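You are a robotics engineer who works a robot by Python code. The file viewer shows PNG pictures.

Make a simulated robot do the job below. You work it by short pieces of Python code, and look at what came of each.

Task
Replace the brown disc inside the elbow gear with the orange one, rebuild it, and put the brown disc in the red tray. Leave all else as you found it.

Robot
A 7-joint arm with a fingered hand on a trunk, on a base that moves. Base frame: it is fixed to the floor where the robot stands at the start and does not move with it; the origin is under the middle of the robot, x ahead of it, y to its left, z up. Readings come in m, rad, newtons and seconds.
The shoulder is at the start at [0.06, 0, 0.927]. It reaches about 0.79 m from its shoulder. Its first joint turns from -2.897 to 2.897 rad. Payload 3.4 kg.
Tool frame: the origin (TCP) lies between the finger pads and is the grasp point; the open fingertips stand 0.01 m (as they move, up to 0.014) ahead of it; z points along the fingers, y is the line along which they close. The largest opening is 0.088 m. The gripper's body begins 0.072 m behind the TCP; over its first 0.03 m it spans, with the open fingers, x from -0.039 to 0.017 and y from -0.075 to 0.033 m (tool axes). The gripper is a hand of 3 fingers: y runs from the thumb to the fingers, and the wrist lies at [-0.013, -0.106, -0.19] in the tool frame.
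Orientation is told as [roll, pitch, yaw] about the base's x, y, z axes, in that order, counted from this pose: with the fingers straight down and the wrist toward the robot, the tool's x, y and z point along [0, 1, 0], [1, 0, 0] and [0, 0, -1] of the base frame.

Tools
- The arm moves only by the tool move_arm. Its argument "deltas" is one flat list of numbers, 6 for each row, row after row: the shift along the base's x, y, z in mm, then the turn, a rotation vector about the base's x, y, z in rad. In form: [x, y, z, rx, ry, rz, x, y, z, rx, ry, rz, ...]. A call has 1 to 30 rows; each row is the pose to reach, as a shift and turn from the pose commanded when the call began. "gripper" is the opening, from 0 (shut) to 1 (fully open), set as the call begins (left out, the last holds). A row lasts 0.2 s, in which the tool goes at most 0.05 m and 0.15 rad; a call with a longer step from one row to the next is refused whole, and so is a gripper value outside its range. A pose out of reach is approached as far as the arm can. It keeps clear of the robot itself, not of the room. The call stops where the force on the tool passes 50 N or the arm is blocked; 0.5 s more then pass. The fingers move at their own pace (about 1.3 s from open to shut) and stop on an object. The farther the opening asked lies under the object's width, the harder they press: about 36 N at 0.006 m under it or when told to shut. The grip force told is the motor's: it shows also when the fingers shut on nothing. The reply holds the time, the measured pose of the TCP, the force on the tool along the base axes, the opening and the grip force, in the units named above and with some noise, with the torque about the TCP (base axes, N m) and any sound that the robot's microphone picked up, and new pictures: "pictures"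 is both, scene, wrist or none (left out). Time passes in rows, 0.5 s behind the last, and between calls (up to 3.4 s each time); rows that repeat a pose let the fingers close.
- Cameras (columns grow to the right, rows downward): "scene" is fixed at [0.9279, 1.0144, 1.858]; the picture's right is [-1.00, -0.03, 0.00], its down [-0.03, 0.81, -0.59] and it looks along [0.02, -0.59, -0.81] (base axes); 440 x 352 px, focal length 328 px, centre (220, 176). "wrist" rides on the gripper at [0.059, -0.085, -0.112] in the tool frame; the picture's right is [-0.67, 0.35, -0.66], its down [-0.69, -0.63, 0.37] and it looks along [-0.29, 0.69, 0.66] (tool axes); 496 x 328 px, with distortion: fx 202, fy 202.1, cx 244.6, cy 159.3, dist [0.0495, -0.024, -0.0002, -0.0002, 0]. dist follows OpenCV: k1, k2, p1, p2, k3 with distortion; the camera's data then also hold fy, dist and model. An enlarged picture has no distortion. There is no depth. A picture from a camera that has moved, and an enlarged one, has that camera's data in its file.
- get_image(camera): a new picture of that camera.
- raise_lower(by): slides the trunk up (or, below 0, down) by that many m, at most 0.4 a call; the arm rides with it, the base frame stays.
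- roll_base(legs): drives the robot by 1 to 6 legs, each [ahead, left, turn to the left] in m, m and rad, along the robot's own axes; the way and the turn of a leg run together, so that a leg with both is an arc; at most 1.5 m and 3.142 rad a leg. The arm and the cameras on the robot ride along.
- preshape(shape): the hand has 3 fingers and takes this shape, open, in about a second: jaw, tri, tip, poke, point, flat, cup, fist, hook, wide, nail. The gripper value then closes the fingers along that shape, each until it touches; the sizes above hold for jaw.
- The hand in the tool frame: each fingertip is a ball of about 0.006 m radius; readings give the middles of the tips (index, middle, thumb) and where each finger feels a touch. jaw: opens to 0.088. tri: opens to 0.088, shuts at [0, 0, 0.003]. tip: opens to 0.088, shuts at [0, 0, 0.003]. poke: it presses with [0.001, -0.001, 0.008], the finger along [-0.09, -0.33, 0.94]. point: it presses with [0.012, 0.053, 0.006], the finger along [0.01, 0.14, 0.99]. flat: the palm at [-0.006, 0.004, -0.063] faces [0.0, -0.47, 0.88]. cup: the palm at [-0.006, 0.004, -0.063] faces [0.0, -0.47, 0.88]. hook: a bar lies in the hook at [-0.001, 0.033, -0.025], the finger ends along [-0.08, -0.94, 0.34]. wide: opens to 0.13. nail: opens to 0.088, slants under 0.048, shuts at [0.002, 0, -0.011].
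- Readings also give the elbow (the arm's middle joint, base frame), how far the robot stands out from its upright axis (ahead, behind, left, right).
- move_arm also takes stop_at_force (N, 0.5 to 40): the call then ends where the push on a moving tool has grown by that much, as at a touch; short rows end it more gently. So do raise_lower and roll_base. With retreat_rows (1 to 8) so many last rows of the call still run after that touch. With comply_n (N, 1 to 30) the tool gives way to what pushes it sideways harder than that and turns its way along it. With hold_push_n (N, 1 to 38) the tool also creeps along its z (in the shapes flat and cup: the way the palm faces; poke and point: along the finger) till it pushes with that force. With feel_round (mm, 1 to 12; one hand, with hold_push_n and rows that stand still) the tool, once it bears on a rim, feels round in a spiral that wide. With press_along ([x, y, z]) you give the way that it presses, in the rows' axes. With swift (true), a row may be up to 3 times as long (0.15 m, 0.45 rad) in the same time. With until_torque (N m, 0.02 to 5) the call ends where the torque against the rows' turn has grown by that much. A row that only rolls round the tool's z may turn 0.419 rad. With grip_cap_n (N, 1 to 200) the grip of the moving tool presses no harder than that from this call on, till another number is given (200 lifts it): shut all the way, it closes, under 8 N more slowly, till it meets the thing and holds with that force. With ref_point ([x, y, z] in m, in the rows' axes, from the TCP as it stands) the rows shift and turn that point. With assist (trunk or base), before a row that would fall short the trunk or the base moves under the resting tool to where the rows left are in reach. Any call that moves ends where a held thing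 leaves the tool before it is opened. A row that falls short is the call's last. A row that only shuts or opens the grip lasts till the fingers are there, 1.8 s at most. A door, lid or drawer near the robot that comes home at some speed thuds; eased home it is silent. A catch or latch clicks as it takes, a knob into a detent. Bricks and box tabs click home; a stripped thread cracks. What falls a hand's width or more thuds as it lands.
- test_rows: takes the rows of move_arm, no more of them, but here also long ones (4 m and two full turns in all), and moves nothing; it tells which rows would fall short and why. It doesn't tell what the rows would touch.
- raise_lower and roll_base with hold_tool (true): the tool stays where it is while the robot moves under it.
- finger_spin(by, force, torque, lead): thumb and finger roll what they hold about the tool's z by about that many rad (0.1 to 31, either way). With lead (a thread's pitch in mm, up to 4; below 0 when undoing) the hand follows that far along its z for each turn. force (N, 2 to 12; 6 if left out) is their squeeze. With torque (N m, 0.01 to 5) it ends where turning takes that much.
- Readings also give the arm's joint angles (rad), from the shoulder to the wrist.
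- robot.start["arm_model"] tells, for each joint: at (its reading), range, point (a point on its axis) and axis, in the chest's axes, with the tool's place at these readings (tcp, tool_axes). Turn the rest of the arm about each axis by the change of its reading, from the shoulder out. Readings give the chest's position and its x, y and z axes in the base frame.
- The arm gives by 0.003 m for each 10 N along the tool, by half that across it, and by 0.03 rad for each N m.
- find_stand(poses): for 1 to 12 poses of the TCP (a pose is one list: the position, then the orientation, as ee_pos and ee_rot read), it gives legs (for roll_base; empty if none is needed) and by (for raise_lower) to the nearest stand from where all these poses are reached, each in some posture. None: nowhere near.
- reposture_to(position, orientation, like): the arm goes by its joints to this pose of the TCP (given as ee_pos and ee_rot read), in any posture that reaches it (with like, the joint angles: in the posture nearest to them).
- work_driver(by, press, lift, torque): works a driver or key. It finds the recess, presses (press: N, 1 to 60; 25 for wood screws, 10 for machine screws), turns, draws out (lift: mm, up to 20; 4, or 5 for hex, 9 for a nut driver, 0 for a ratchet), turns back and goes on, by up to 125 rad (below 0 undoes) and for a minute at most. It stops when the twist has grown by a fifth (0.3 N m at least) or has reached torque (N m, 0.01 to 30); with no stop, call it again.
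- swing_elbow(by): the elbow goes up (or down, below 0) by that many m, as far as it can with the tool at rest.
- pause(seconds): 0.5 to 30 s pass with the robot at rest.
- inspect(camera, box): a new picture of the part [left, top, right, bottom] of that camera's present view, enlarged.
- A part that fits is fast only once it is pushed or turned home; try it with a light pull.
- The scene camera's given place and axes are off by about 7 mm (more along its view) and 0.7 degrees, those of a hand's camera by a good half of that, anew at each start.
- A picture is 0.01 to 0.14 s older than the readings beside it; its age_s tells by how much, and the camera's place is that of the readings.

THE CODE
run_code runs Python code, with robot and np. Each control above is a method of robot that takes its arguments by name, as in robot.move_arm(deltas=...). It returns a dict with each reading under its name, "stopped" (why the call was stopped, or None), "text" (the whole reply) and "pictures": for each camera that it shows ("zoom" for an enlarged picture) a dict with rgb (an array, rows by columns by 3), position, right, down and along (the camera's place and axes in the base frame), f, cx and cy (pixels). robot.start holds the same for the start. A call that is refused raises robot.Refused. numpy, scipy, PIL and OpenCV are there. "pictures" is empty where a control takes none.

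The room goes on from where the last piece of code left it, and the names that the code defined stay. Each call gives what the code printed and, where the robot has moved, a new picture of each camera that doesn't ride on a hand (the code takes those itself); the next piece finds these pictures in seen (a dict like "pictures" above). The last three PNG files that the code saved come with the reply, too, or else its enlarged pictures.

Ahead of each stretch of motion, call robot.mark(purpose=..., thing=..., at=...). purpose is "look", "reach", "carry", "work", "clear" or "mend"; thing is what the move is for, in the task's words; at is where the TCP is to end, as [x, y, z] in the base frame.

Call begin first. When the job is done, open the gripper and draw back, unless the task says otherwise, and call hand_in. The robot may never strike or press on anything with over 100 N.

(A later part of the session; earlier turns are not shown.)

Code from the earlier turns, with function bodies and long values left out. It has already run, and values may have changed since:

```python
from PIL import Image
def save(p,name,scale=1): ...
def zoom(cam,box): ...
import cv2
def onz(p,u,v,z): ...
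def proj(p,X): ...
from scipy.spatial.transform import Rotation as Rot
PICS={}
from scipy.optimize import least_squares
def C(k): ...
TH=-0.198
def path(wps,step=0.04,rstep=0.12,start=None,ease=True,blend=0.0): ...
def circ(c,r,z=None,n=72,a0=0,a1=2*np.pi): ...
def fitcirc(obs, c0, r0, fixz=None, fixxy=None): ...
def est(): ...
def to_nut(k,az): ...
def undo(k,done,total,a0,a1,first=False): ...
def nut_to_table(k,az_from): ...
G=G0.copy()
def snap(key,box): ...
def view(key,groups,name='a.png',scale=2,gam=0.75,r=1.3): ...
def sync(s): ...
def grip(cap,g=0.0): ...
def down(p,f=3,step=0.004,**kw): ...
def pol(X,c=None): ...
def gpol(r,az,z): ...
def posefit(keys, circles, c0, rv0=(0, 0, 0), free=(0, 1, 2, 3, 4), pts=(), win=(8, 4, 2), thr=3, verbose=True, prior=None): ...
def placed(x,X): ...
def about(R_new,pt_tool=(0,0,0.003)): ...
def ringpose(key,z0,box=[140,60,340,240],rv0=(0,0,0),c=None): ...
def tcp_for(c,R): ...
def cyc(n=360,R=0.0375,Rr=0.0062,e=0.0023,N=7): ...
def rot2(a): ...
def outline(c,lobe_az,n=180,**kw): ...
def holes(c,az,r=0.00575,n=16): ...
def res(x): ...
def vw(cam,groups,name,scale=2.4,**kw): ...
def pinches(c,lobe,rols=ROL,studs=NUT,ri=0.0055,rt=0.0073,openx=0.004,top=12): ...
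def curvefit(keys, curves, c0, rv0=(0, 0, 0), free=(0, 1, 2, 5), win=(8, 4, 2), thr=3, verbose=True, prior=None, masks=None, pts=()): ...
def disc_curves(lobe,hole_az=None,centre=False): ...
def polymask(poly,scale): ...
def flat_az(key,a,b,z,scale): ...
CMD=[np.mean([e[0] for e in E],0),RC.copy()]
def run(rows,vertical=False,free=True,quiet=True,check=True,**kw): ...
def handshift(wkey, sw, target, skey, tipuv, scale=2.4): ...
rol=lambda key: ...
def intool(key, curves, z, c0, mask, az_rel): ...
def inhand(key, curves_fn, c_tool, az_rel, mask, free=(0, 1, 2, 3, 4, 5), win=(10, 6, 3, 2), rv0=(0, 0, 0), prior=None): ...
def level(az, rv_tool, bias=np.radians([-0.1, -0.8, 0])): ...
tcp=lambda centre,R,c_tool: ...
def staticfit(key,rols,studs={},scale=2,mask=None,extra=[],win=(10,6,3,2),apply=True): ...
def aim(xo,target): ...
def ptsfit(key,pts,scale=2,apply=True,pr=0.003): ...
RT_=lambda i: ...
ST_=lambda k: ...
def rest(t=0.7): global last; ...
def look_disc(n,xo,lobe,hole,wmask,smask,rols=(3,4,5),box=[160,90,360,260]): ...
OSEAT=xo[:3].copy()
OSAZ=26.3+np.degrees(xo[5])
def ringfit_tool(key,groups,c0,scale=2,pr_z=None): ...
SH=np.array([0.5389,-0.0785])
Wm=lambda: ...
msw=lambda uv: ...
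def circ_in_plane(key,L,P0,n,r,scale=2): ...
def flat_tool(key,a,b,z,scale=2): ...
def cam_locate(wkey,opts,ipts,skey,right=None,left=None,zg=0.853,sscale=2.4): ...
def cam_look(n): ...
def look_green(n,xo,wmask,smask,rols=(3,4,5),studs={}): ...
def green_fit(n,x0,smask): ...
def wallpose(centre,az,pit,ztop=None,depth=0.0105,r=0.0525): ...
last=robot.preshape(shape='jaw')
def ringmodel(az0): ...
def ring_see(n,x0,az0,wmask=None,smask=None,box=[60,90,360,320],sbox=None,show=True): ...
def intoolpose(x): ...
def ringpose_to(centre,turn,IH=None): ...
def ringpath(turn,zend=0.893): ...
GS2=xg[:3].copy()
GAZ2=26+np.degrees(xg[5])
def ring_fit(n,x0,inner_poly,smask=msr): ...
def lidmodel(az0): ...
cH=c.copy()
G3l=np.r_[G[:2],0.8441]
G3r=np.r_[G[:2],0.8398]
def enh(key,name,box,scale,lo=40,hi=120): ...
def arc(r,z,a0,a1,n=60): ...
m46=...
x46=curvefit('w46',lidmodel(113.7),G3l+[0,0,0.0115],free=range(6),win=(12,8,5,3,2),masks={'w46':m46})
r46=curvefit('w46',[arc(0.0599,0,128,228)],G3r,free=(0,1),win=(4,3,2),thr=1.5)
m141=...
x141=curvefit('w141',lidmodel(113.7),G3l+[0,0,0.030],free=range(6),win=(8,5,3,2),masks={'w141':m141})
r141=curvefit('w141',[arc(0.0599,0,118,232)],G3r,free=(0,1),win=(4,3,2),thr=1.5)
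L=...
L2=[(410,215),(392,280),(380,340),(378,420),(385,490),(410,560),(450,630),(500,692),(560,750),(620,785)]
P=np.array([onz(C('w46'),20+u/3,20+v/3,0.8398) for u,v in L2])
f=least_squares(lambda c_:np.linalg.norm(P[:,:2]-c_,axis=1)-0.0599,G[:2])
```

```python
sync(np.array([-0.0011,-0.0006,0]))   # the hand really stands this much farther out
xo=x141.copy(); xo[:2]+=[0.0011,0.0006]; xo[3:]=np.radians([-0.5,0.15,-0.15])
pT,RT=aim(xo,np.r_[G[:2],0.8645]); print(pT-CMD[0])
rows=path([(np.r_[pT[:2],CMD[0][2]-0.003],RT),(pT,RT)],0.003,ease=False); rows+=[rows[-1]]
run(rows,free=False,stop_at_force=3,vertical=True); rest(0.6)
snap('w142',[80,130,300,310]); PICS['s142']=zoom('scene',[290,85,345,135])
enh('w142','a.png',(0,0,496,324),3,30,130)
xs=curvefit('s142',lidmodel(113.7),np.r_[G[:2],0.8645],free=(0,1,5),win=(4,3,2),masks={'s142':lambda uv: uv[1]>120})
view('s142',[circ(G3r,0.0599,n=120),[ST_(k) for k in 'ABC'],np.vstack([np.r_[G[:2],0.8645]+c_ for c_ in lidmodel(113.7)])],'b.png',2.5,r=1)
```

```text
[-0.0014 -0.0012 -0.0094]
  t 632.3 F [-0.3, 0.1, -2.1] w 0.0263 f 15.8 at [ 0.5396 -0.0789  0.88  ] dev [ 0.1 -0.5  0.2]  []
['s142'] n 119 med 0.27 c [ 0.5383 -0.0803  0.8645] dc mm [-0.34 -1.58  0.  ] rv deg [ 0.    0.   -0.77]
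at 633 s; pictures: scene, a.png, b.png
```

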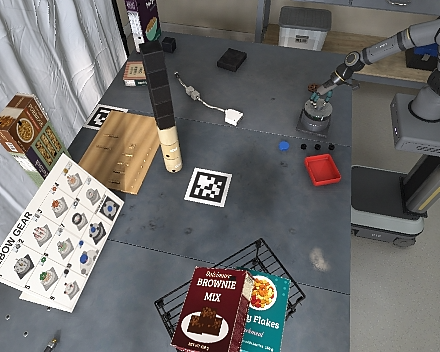

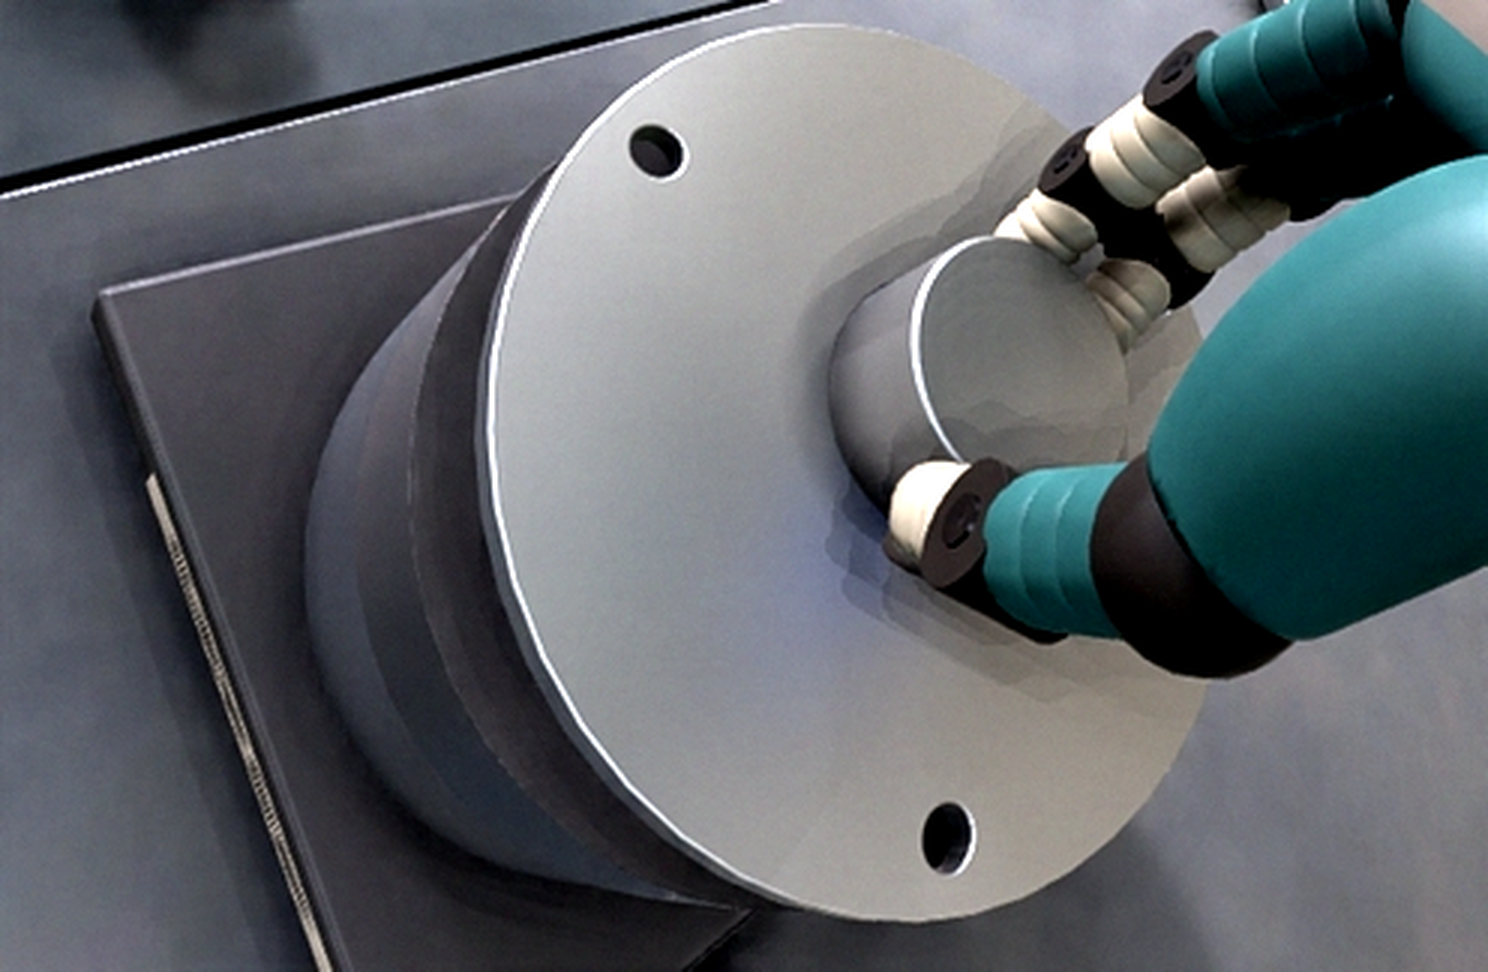

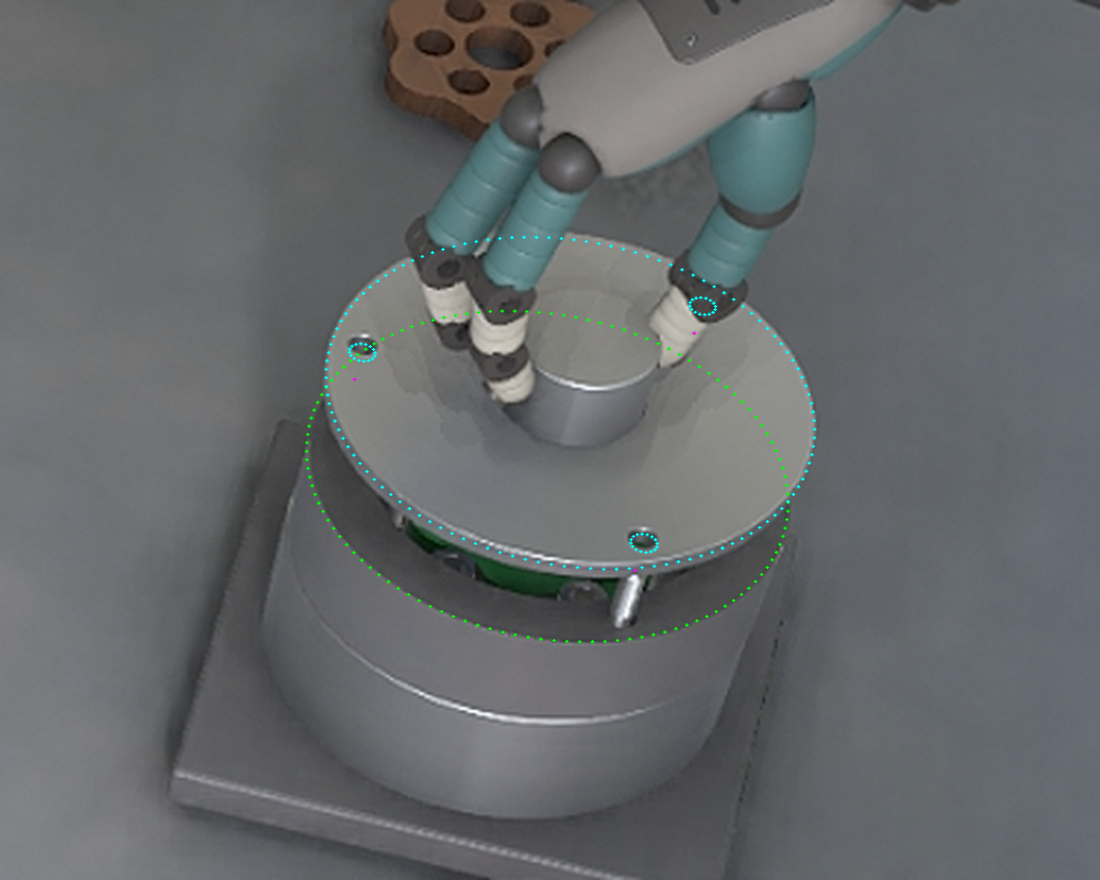

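```python
m142=polymask([(985,230),(1100,100),(1488,0),(1488,690),(1200,690),(1040,655),(875,560),(875,455),(1120,455),(1140,350),(1080,270)],3)
x142=curvefit('w142',lidmodel(113.7),np.r_[G[:2],0.8645],free=range(6),win=(8,5,3,2),masks={'w142':m142})
L=[(505,205),(470,258),(440,320),(420,390),(410,470),(413,550),(428,625),(460,705),(500,772),(550,828),(610,873),(670,897)]
P=np.array([onz(C('w142'),u/3,v/3,0.8398) for u,v in L])
f=least_squares(lambda c_:np.linalg.norm(P[:,:2]-c_,axis=1)-0.0599,G[:2]); print('ring',f.x,(f.fun*1000).round(1))
print(onz(C('w142'),104/3,294/3,0.774)-[0.4954,0.0098,0.774],onz(C('w142'),152/3,478/3,0.772)-[0.4845,-0.0178,0.772])
print(est(),CMD)
for z_ in (0.8645,0.865,0.8655):
    xs=curvefit('s142',lidmodel(113.7),np.r_[G[:2],z_],free=(0,1,3,4,5),win=(4,3,2),masks={'s142':lambda uv: uv[1]>120})
```

```text
['w142'] n 111 med 0.24 c [ 0.5387 -0.0788  0.8645] dc mm [ 0.06 -0.05  0.01] rv deg [-0.14 -0.13 -0.41]
ring [ 0.537  -0.0784] [ 0.5  0.  -0.1 -0.2 -0.2 -0.2 -0.  -0.   0.2  0.2  0.2 -0.2]
[-0.0013 -0.001   0.    ] [-0.0009 -0.0009  0.    ]
(array([ 0.5396, -0.079 ,  0.88  ]), array([[-0.2205,  0.9754,  0.0026],
       [ 0.975 ,  0.2203,  0.0287],
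       [ 0.0274,  0.0088, -0.9996]])) [array([ 0.5395, -0.0784,  0.8798]), array([[-0.2216,  0.9751,  0.0033],
       [ 0.9747,  0.2214,  0.0318],
       [ 0.0302,  0.0103, -0.9995]])]
['s142'] n 116 med 0.31 c [ 0.5384 -0.0806  0.8645] dc mm [-0.31 -1.95  0.  ] rv deg [-0.71 -0.26 -0.01]
['s142'] n 117 med 0.31 c [ 0.5386 -0.08    0.865 ] dc mm [-0.1  -1.34  0.  ] rv deg [-0.64 -0.33 -0.02]
['s142'] n 116 med 0.29 c [ 0.5388 -0.0795  0.8655] dc mm [ 0.09 -0.79  0.  ] rv deg [-0.57 -0.32 -0.04]
at 633 s; pictures: none, as the robot has not moved
```

```python
R=Rot.from_rotvec(np.radians([0.3,0.2,0])).as_matrix()@CMD[1]
p1=about(R,cH)+[-0.0003,0.0008,0]
rows=[(p1+[0,0,-0.001],R),(p1+[0,0,-0.002],R)]+[(p1+[0,0,-dz],R) for dz in np.arange(0.004,0.0245,0.002)]
run(rows,free=False,stop_at_force=3,vertical=True); print(last['text']); 
snap('w143',[80,130,300,310]); PICS['s143']=zoom('scene',[290,85,345,135])
enh('w143','a.png',(0,0,496,324),2.5,20,160); save(PICS['s143'],'b.png',2.5)
```

```text
t 635.5 F [0.9, 0.5, -1.0] w 0.0265 f 16.1 at [ 0.538  -0.078   0.8657] dev [-1.3 -0.3  9.9] STOP stopped in row 11: the force on the tool changed by as much as was ask []
time: 635.5
ee_pos: [0.5376, -0.078, 0.8656]
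ee_rot: [0.034, -0.01, 0.222]
force: [0.9, 0.5, -1.0]
torque: [0.0, 0.02, 0.06]
grip_width: 0.0265
finger_force: 16.1
shape: jaw
fingertips: [[0.0053, 0.0202, 0.003], [-0.0091, 0.0192, 0.0038], [-0.0003, -0.021, 0.0022]]
touch: [[0.0044, 0.0174, 0.0034], [-0.0079, 0.0151, 0.0036], [-0.0003, -0.0174, 0.0017]]
joint angles: [-0.538, 0.424, -0.567, 2.037, -1.744, -0.454, 1.6]
elbow: [0.213, -0.0357, 1.2567]
joints allow a turn about the tool's z of: [0.349, -5.585]
trunk travel left (down, up): [-0.502, 0.088]
robot x, y, heading: [0.0247, -0.0588, -0.19]
stands out: [0.563, 0.261, 0.27, 0.266]
chest position: [0.0224, -0.0516, 1.0283]
chest axes: [[0.9822, -0.1877, 0.0001], [0.1877, 0.9822, -0.0007], [0.0, 0.0007, 1.0]]
stops so far: 1, the hardest at 76 N
stopped in row 11: the force on the tool changed by as much as was asked; the commanded pose now lies on the row's line, as far along as the tool got
at 636 s; pictures: scene, a.png, b.png
```

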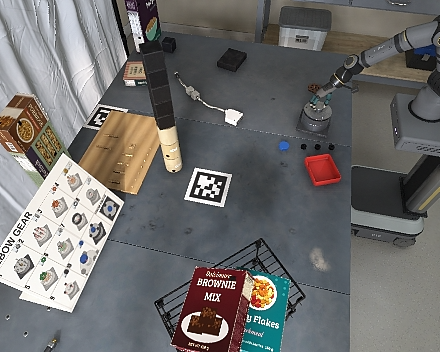

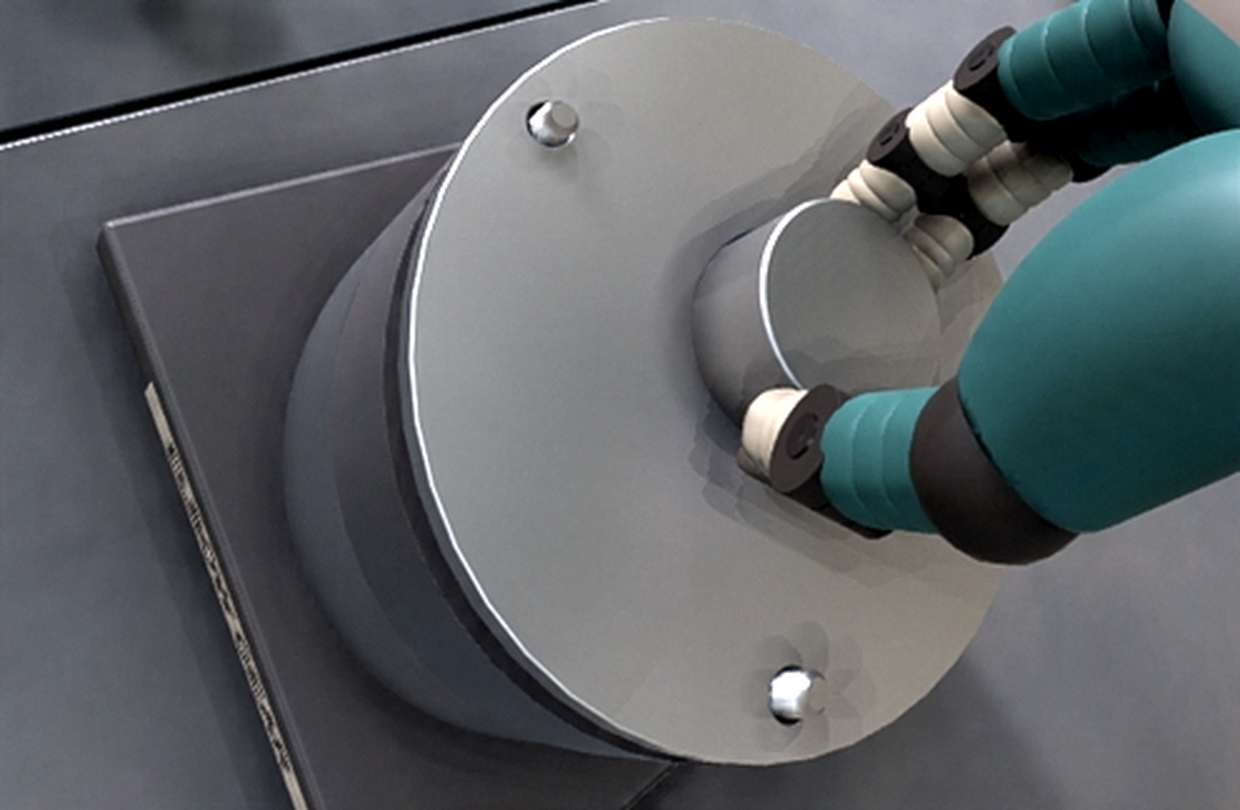

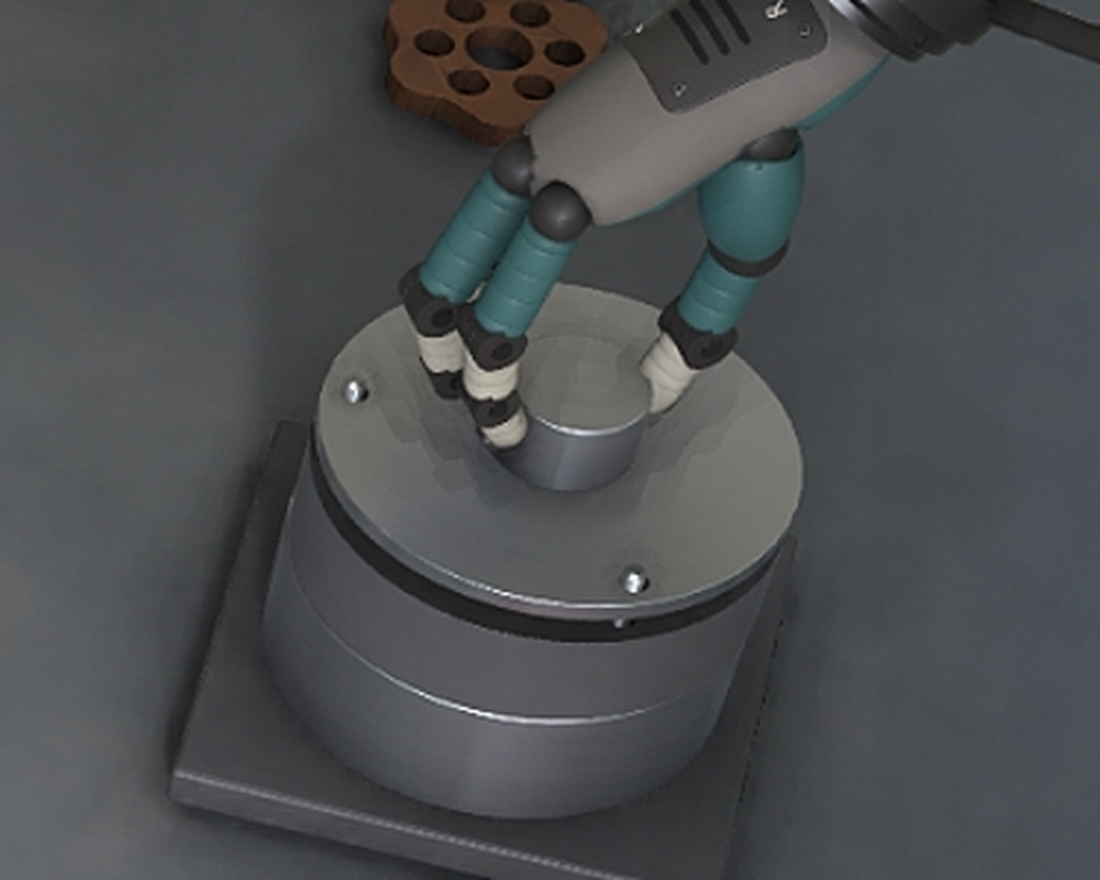

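```python
r=rest(1.5); print([l for l in r['text'].split('\n') if l.startswith(('mean','force','torque','touch','fingertips'))])
snap('w143',[80,130,300,310])
x143=curvefit('w143',lidmodel(113.7)[:1],np.r_[G[:2],0.8505],free=range(5),win=(8,5,3,2),masks={'w143':m142})
xs=curvefit('s143',lidmodel(113.7)[:1],np.r_[G[:2],0.8505],free=(0,2,3,4),win=(4,3,2),masks={'s143':lambda uv: uv[1]>135})
print(CMD, est())
```

```text
['force: [0.0, 0.0, -1.5]', 'mean force: [0.16, 0.19, -1.28]', 'torque: [-0.03, 0.01, 0.02]', 'fingertips: [[0.0053, 0.0202, 0.003], [-0.0091, 0.0192, 0.0038], [-0.0003, -0.021, 0.0022]]', 'touch: [[0.0042, 0.0173, 0.0032], [-0.008, 0.0149, 0.0027], [-0.0001, -0.0175, 0.0022]]']
['w143'] n 76 med 0.23 c [ 0.5387 -0.0779  0.8504] dc mm [ 0.06  0.84 -0.11] rv deg [0.83 0.13 0.  ]
['s143'] n 71 med 0.32 c [ 0.538  -0.0787  0.8487] dc mm [-0.67  0.   -1.84] rv deg [0.87 2.02 0.  ]
[array([ 0.5393, -0.0777,  0.8657]), array([[-0.2215,  0.9752, -0.0002],
       [ 0.9745,  0.2213,  0.037 ],
       [ 0.0361,  0.008 , -0.9993]])] (array([ 0.5381, -0.078 ,  0.8657]), array([[-0.2207,  0.9753,  0.0023],
       [ 0.9747,  0.2204,  0.0359],
       [ 0.0345,  0.0101, -0.9994]]))
at 637 s; pictures: scene, 1031_zoom.png
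```

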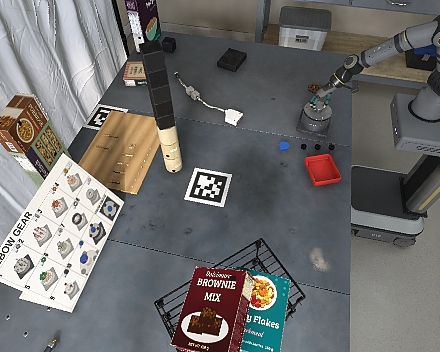

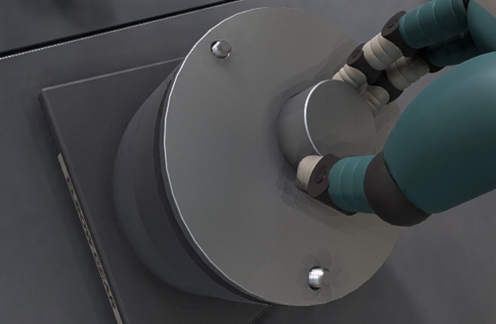

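```python
robot.mark(purpose='work',thing='output hub with the lid',at=[0.5387,-0.0785,0.8585])
R=Rot.from_rotvec(np.radians([-0.7,-0.2,0])).as_matrix()@CMD[1]
p1=about(R,cH)
Rz=lambda a:Rot.from_euler('z',np.radians(a)).as_matrix()
tw=[-1,-2,-2.5,-1.5,0,1,0,-1,-1,-1]
rows=[(p1+[0,0,-0.001*(i+1)],Rz(a)@R) for i,a in enumerate(tw)]
run(rows,free=False,stop_at_force=5,vertical=True); print([l for l in last['text'].split('\n') if l.startswith(('mean','force','torque','touch','fingertips','stopped','ee_'))])
snap('w144',[80,130,300,310]); PICS['s144']=zoom('scene',[290,85,345,135])
enh('w144','a.png',(0,0,496,324),2.5,20,160); save(PICS['s144'],'b.png',2.5)
```

```text
t 638.4 F [1.0, 0.5, -0.4] w 0.0269 f 15.7 at [ 0.5377 -0.0795  0.8662] dev [-1.5 -2.  10.5] STOP stopped in row 5: the force on the tool changed by as much as was aske []
['ee_pos: [0.5362, -0.0806, 0.8649]', 'ee_rot: [0.022, -0.013, 0.19]', 'force: [1.0, 0.5, -0.4]', 'torque: [-0.02, 0.0, 0.01]', 'fingertips: [[0.0053, 0.0202, 0.003], [-0.0095, 0.0185, 0.0026], [0.0015, -0.021, 0.0018]]', 'touch: [[0.005, 0.0179, 0.0037], [-0.0083, 0.0155, 0.0031], [0.0008, -0.0171, 0.0027]]', "stopped in row 5: the force on the tool changed by as much as was asked; the commanded pose now lies on the row's line, as far along as the tool got"]
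at 638 s; pictures: scene, a.png, b.png
```

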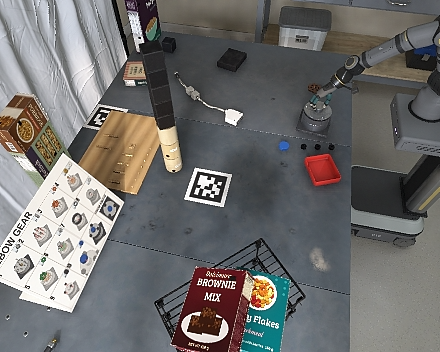

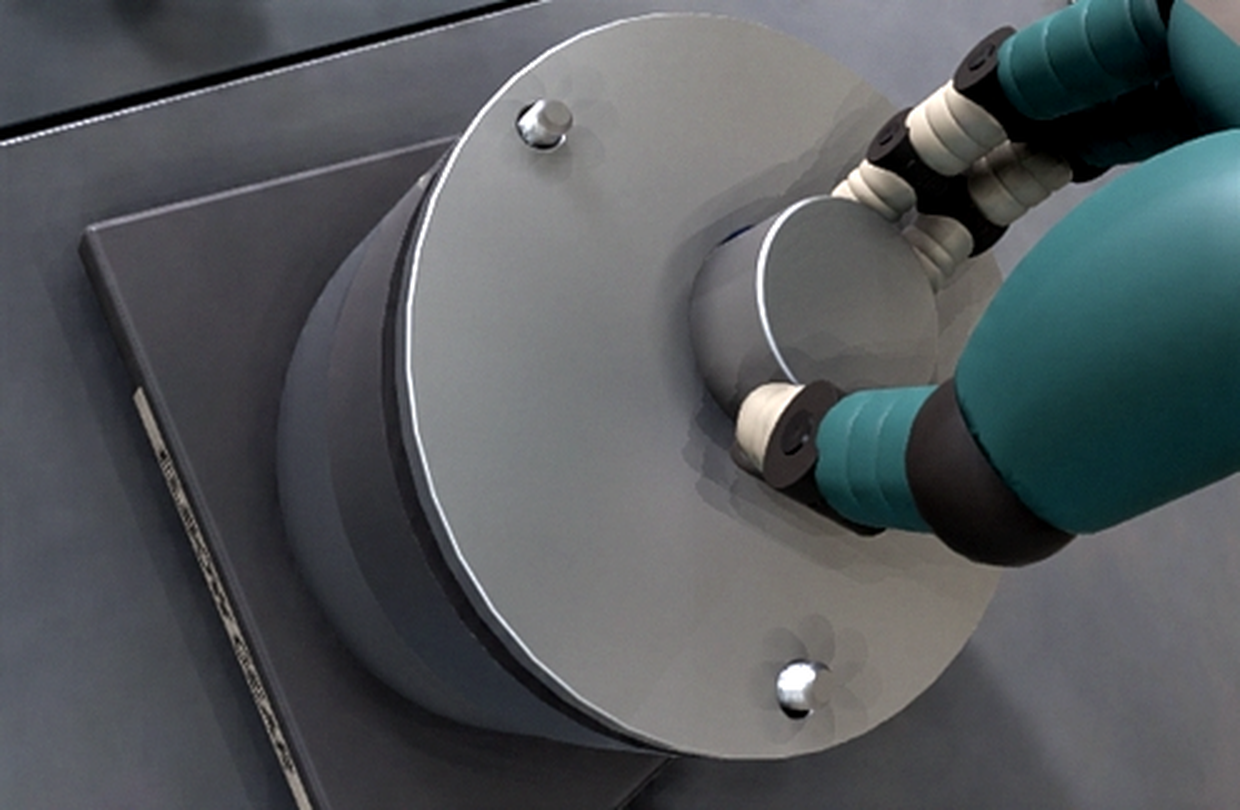

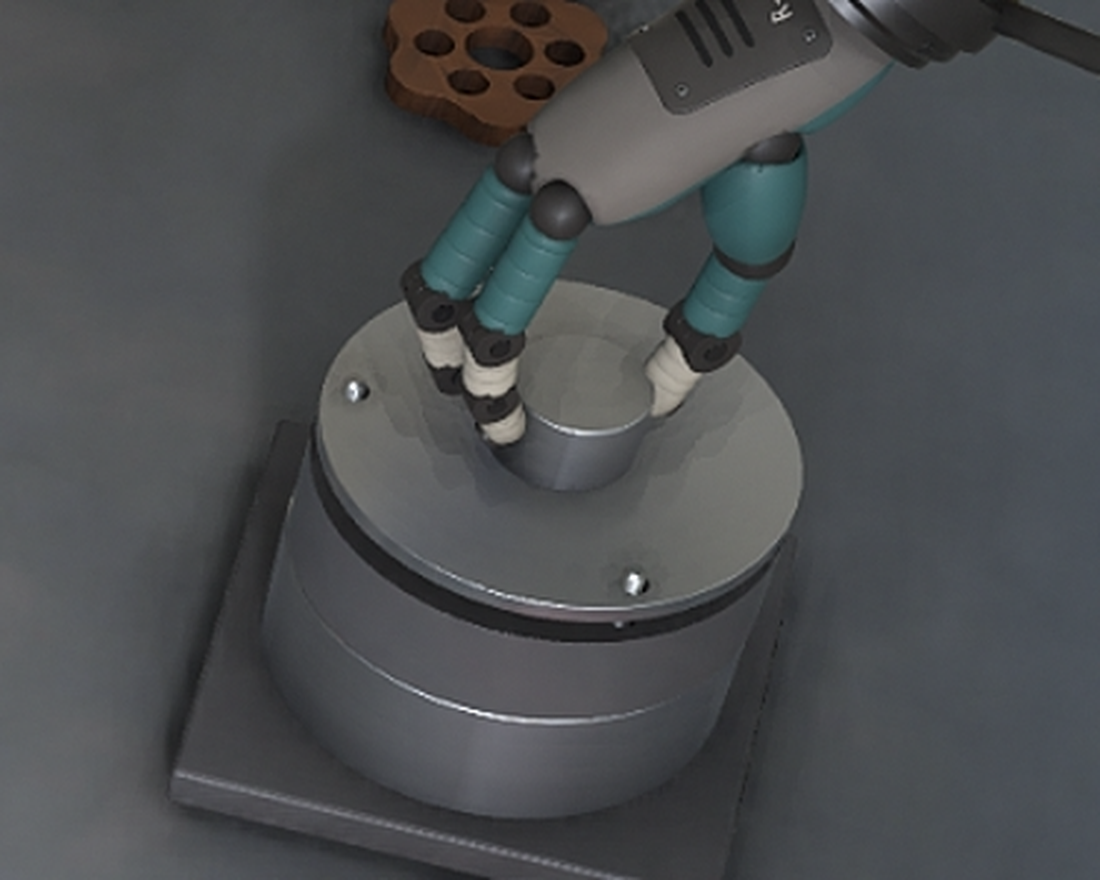

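```python
print(OSEAT,GS2,GAZ2,OSAZ,SH,G)
p_,R_=est(); print(p_,np.degrees(Rot.from_matrix(R_@CMD[1].T).as_rotvec()))
save(PICS['w135'],'a.png',2.5); save(PICS['w134'],'b.png',2.5); save(PICS['s135'],'c.png',2.5)
```

```text
[ 0.5375 -0.0806  0.8205] [ 0.5388 -0.0756  0.8326] 24.287882586123814 25.839136499383553 [ 0.5389 -0.0785] [ 0.5387 -0.0787  0.86  ]
[ 0.5377 -0.0795  0.8662] [ 0.012  -0.2137 -0.9136]
at 638 s; pictures: a.png, b.png, c.png
```

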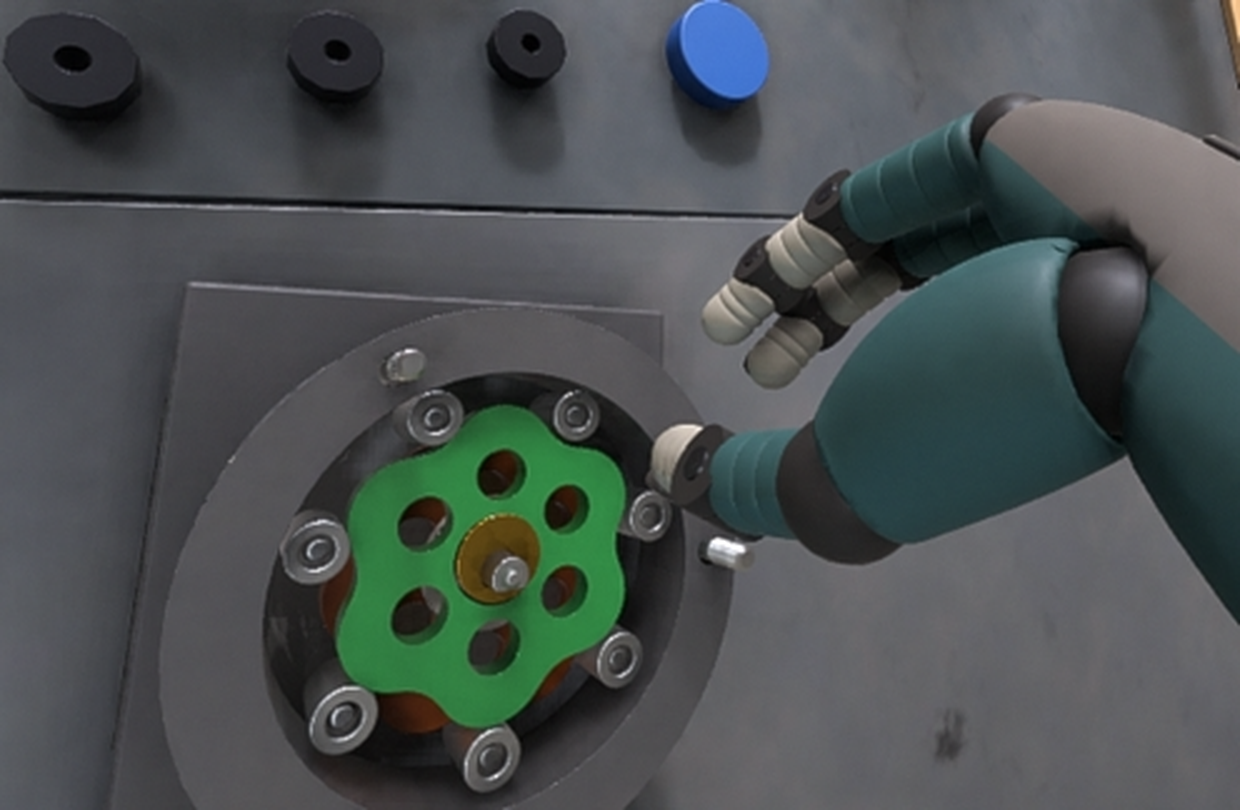

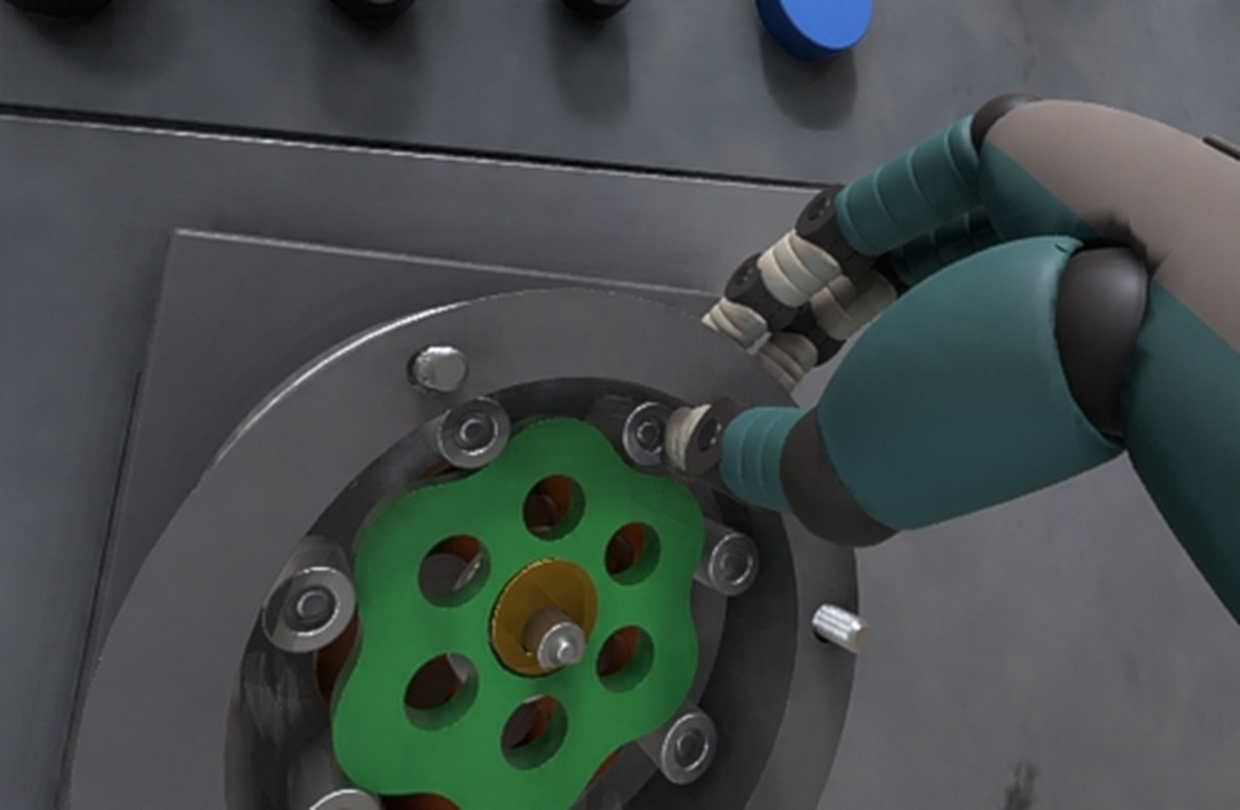

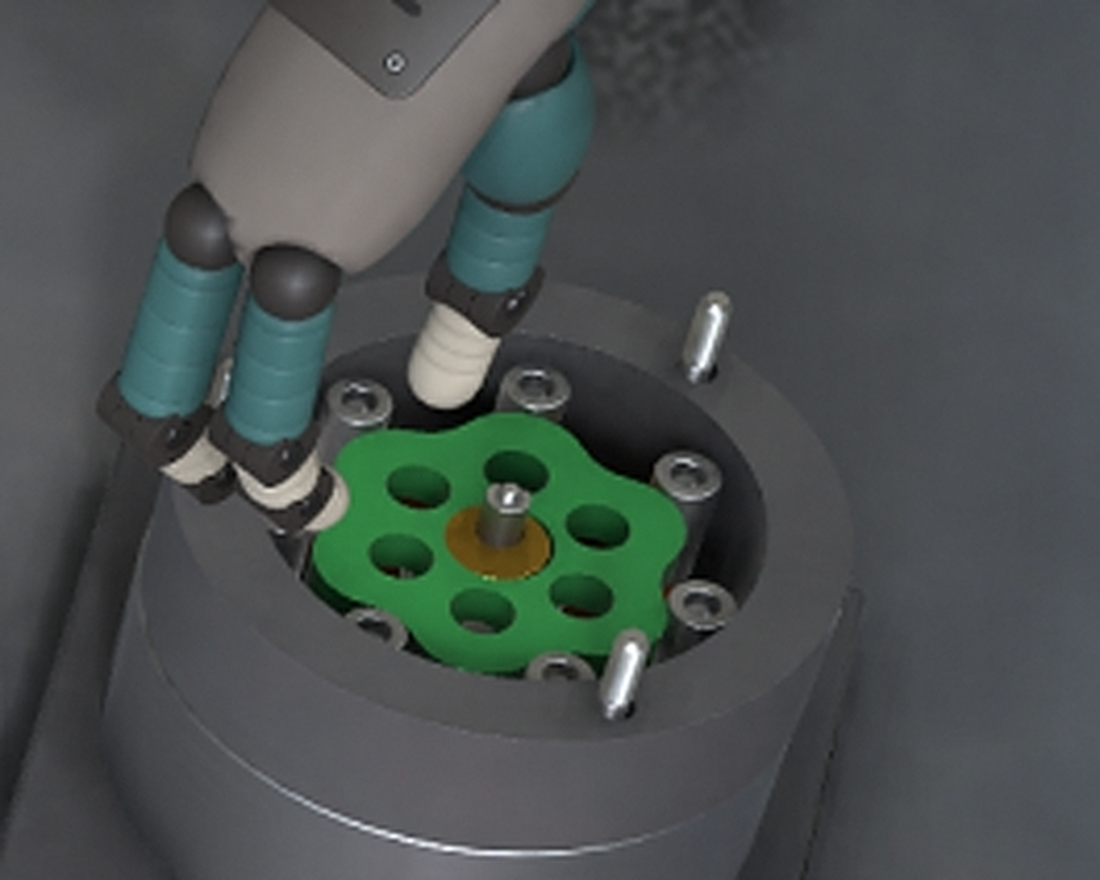

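```python
p_,R_=est(); CMD[0]=p_.copy(); CMD[1]=R_.copy()
PICS['w144']=PICS[snap('w144',[80,130,300,310])]
x144=curvefit('w144',lidmodel(113.7)[:1],np.r_[G[:2],0.8505],free=range(5),win=(8,5,3,2),masks={'w144':m142})
for k,xx in [('w142',x142),('w143',x143),('w144',x144)]:
    n_=Rot.from_rotvec(xx[3:]).apply([0,0,1])
    h=curvefit(k,[arc(0.0175,0,60,250,40)],xx[:3]+0.019*n_,xx[3:],free=(0,1),win=(5,3,2),verbose=False)
    print(k,'hub top - lid axis mm',((h[:3]-xx[:3]-0.019*n_)*1000).round(2))
for k,A_,Cc in [('w143',(564,120),(820,697)),('w144',(557,116),(827,690))]:
    print(k,(onz(C(k),A_[0]/2.5,A_[1]/2.5,0.8555)-ST_('A'))*1000,(onz(C(k),Cc[0]/2.5,Cc[1]/2.5,0.8555)-ST_('C'))*1000)
view('w144',[np.vstack([placed(x144,c_) for c_ in lidmodel(113.7)]),placed(h,arc(0.0175,0,0,360,60)),[ST_(k) for k in 'ABC']],'a.png',3,r=1)
```

```text
['w144'] n 76 med 0.19 c [ 0.5375 -0.079   0.8512] dc mm [-1.22 -0.33  0.69] rv deg [-0.11 -0.57  0.  ]
w142 hub top - lid axis mm [0.28 0.39 0.  ]
w143 hub top - lid axis mm [-0.49  0.09  0.  ]
w144 hub top - lid axis mm [-0.8  -0.14  0.  ]
w143 [-0.4353 -0.385   0.    ] [ 0.642  -0.0511  0.    ]
w144 [-0.8656 -0.8809  0.    ] [-0.3255 -1.5657  0.    ]
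at 638 s; pictures: a.png
```

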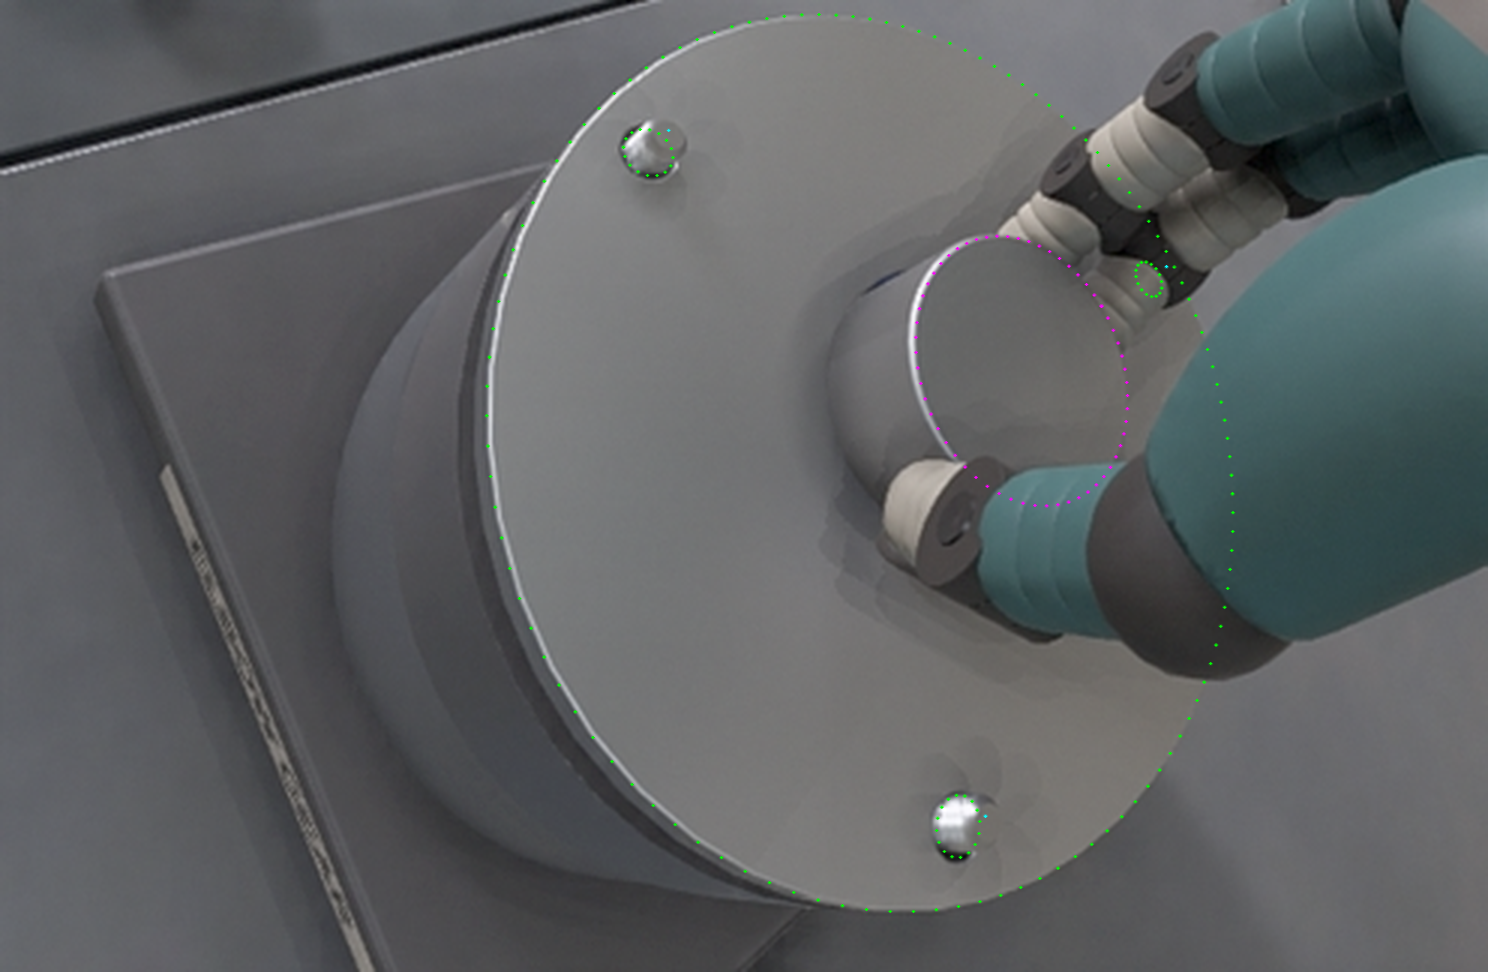

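```python
R=Rot.from_rotvec(np.radians([0.0,0.4,0])).as_matrix()@CMD[1]; p0=CMD[0].copy()
offs=[(0.5,0.1,0.8),(1.0,0.2,1.6),(1.4,0.3,2.4),(1.6,0.0,3.2),(1.6,-0.3,4.0),(1.4,-0.3,4.8),(1.2,0.0,5.4),(1.2,0.3,4.6),(1.3,0.3,3.6),(1.3,0.2,2.6),(1.3,0.2,2.0),(1.3,0.2,2.0)]
rows=[(p0+[a/1000,b/1000,0],Rz(t)@R) for a,b,t in offs]
run(rows,free=False,hold_push_n=3); print([l for l in last['text'].split('\n') if not l.startswith(('joint','elbow','chest','trunk','robot x','stands'))])
snap('w145',[80,130,300,310]); PICS['s145']=zoom('scene',[290,85,345,135])
enh('w145','a.png',(0,0,496,324),2.5,20,160); save(PICS['s145'],'b.png',2.5)
```

```text
t 641.0 F [0.1, 0.2, 0.2] w 0.0256 f 15.7 at [ 0.539  -0.0774  0.8665] dev [-0.   1.8  0.3]  []
['time: 641.0', 'ee_pos: [0.538, -0.0783, 0.8657]', 'ee_rot: [0.025, -0.006, 0.234]', 'force: [0.1, 0.2, 0.2]', 'torque: [0.0, -0.05, 0.04]', 'grip_width: 0.0256', 'finger_force: 15.7', 'shape: jaw', 'fingertips: [[0.0053, 0.0202, 0.003], [-0.0101, 0.0181, 0.0041], [-0.001, -0.0217, 0.0021]]', 'touch: [[0.0046, 0.0168, 0.0035], [-0.0083, 0.0148, 0.004], [0.0006, -0.017, 0.0022]]', 'stops so far: 1, the hardest at 76 N']
at 641 s; pictures: scene, a.png, b.png
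```

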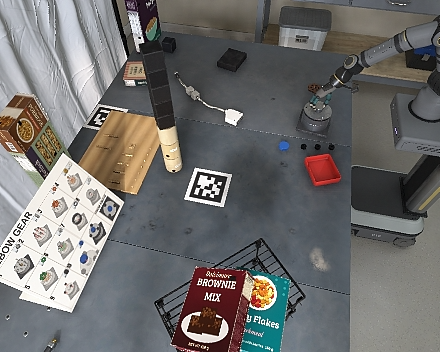

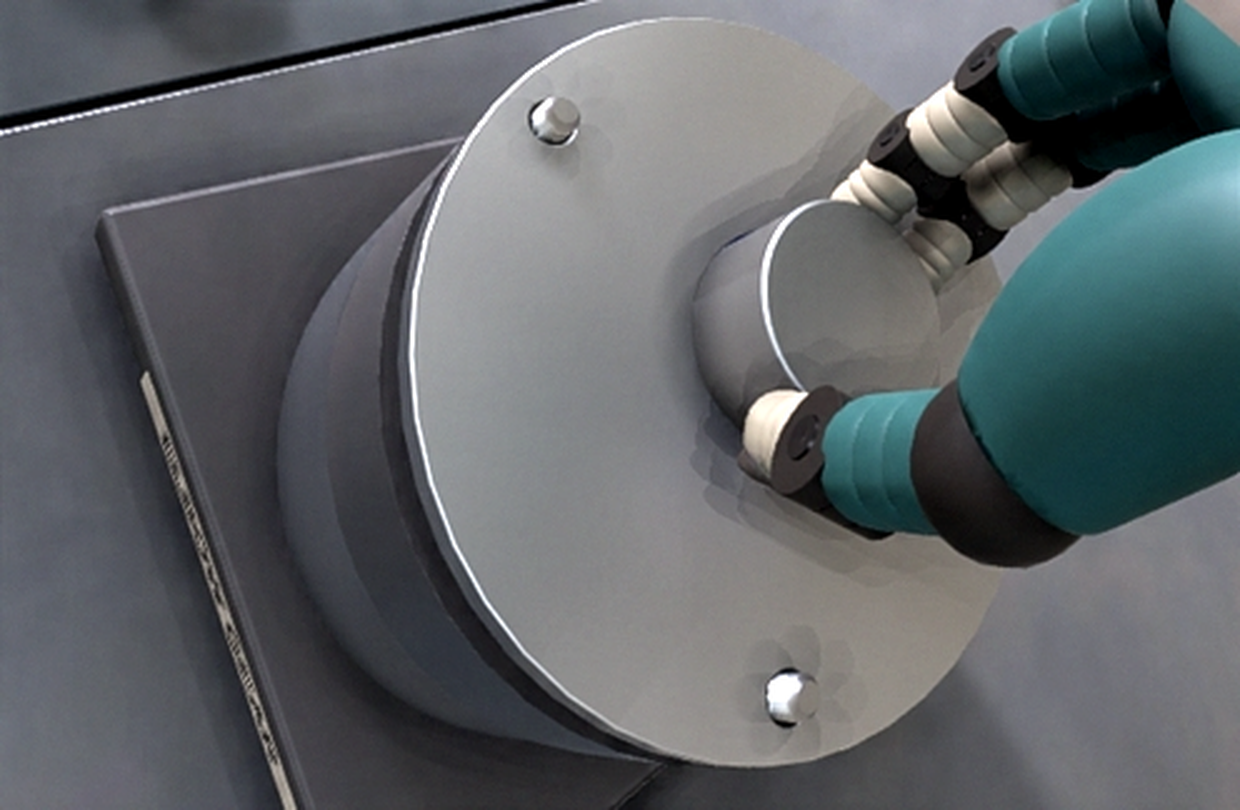

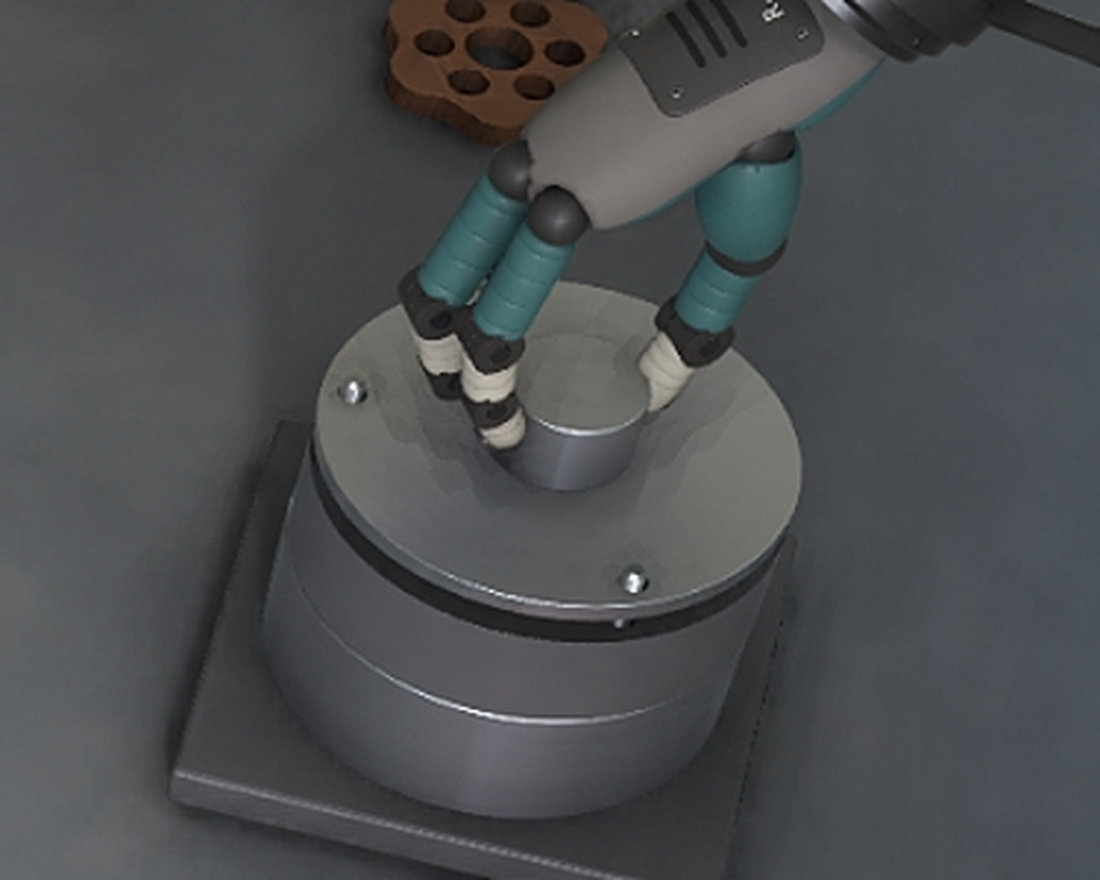

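```python
ims=[]
def crop3(key,X,w=0.07,size=440):
    cam=C(key); uv=proj(cam,X)[0]; s=np.linalg.norm(proj(cam,X+[w,0,0])[0]-uv)
    M=np.array([[s*2/size,0,uv[0]-s-0.5],[0,s*2/size,uv[1]-s-0.5]])
    return cv2.warpAffine(np.asarray(PICS[key]['rgb']),M,(size,size),flags=cv2.INTER_CUBIC|cv2.WARP_INVERSE_MAP)
ks=['s_39','s_41','s_42','s_46','s143','s144','s145','s_43']
for k in ks:
    im=crop3(k,np.r_[G[:2],0.85]); cv2.putText(im,k,(5,20),0,0.7,(255,255,0),2); ims.append(im)
Image.fromarray(np.vstack([np.hstack(ims[:4]),np.hstack(ims[4:])])).save('a.png')
```

```text
at 641 s; pictures: a.png
```

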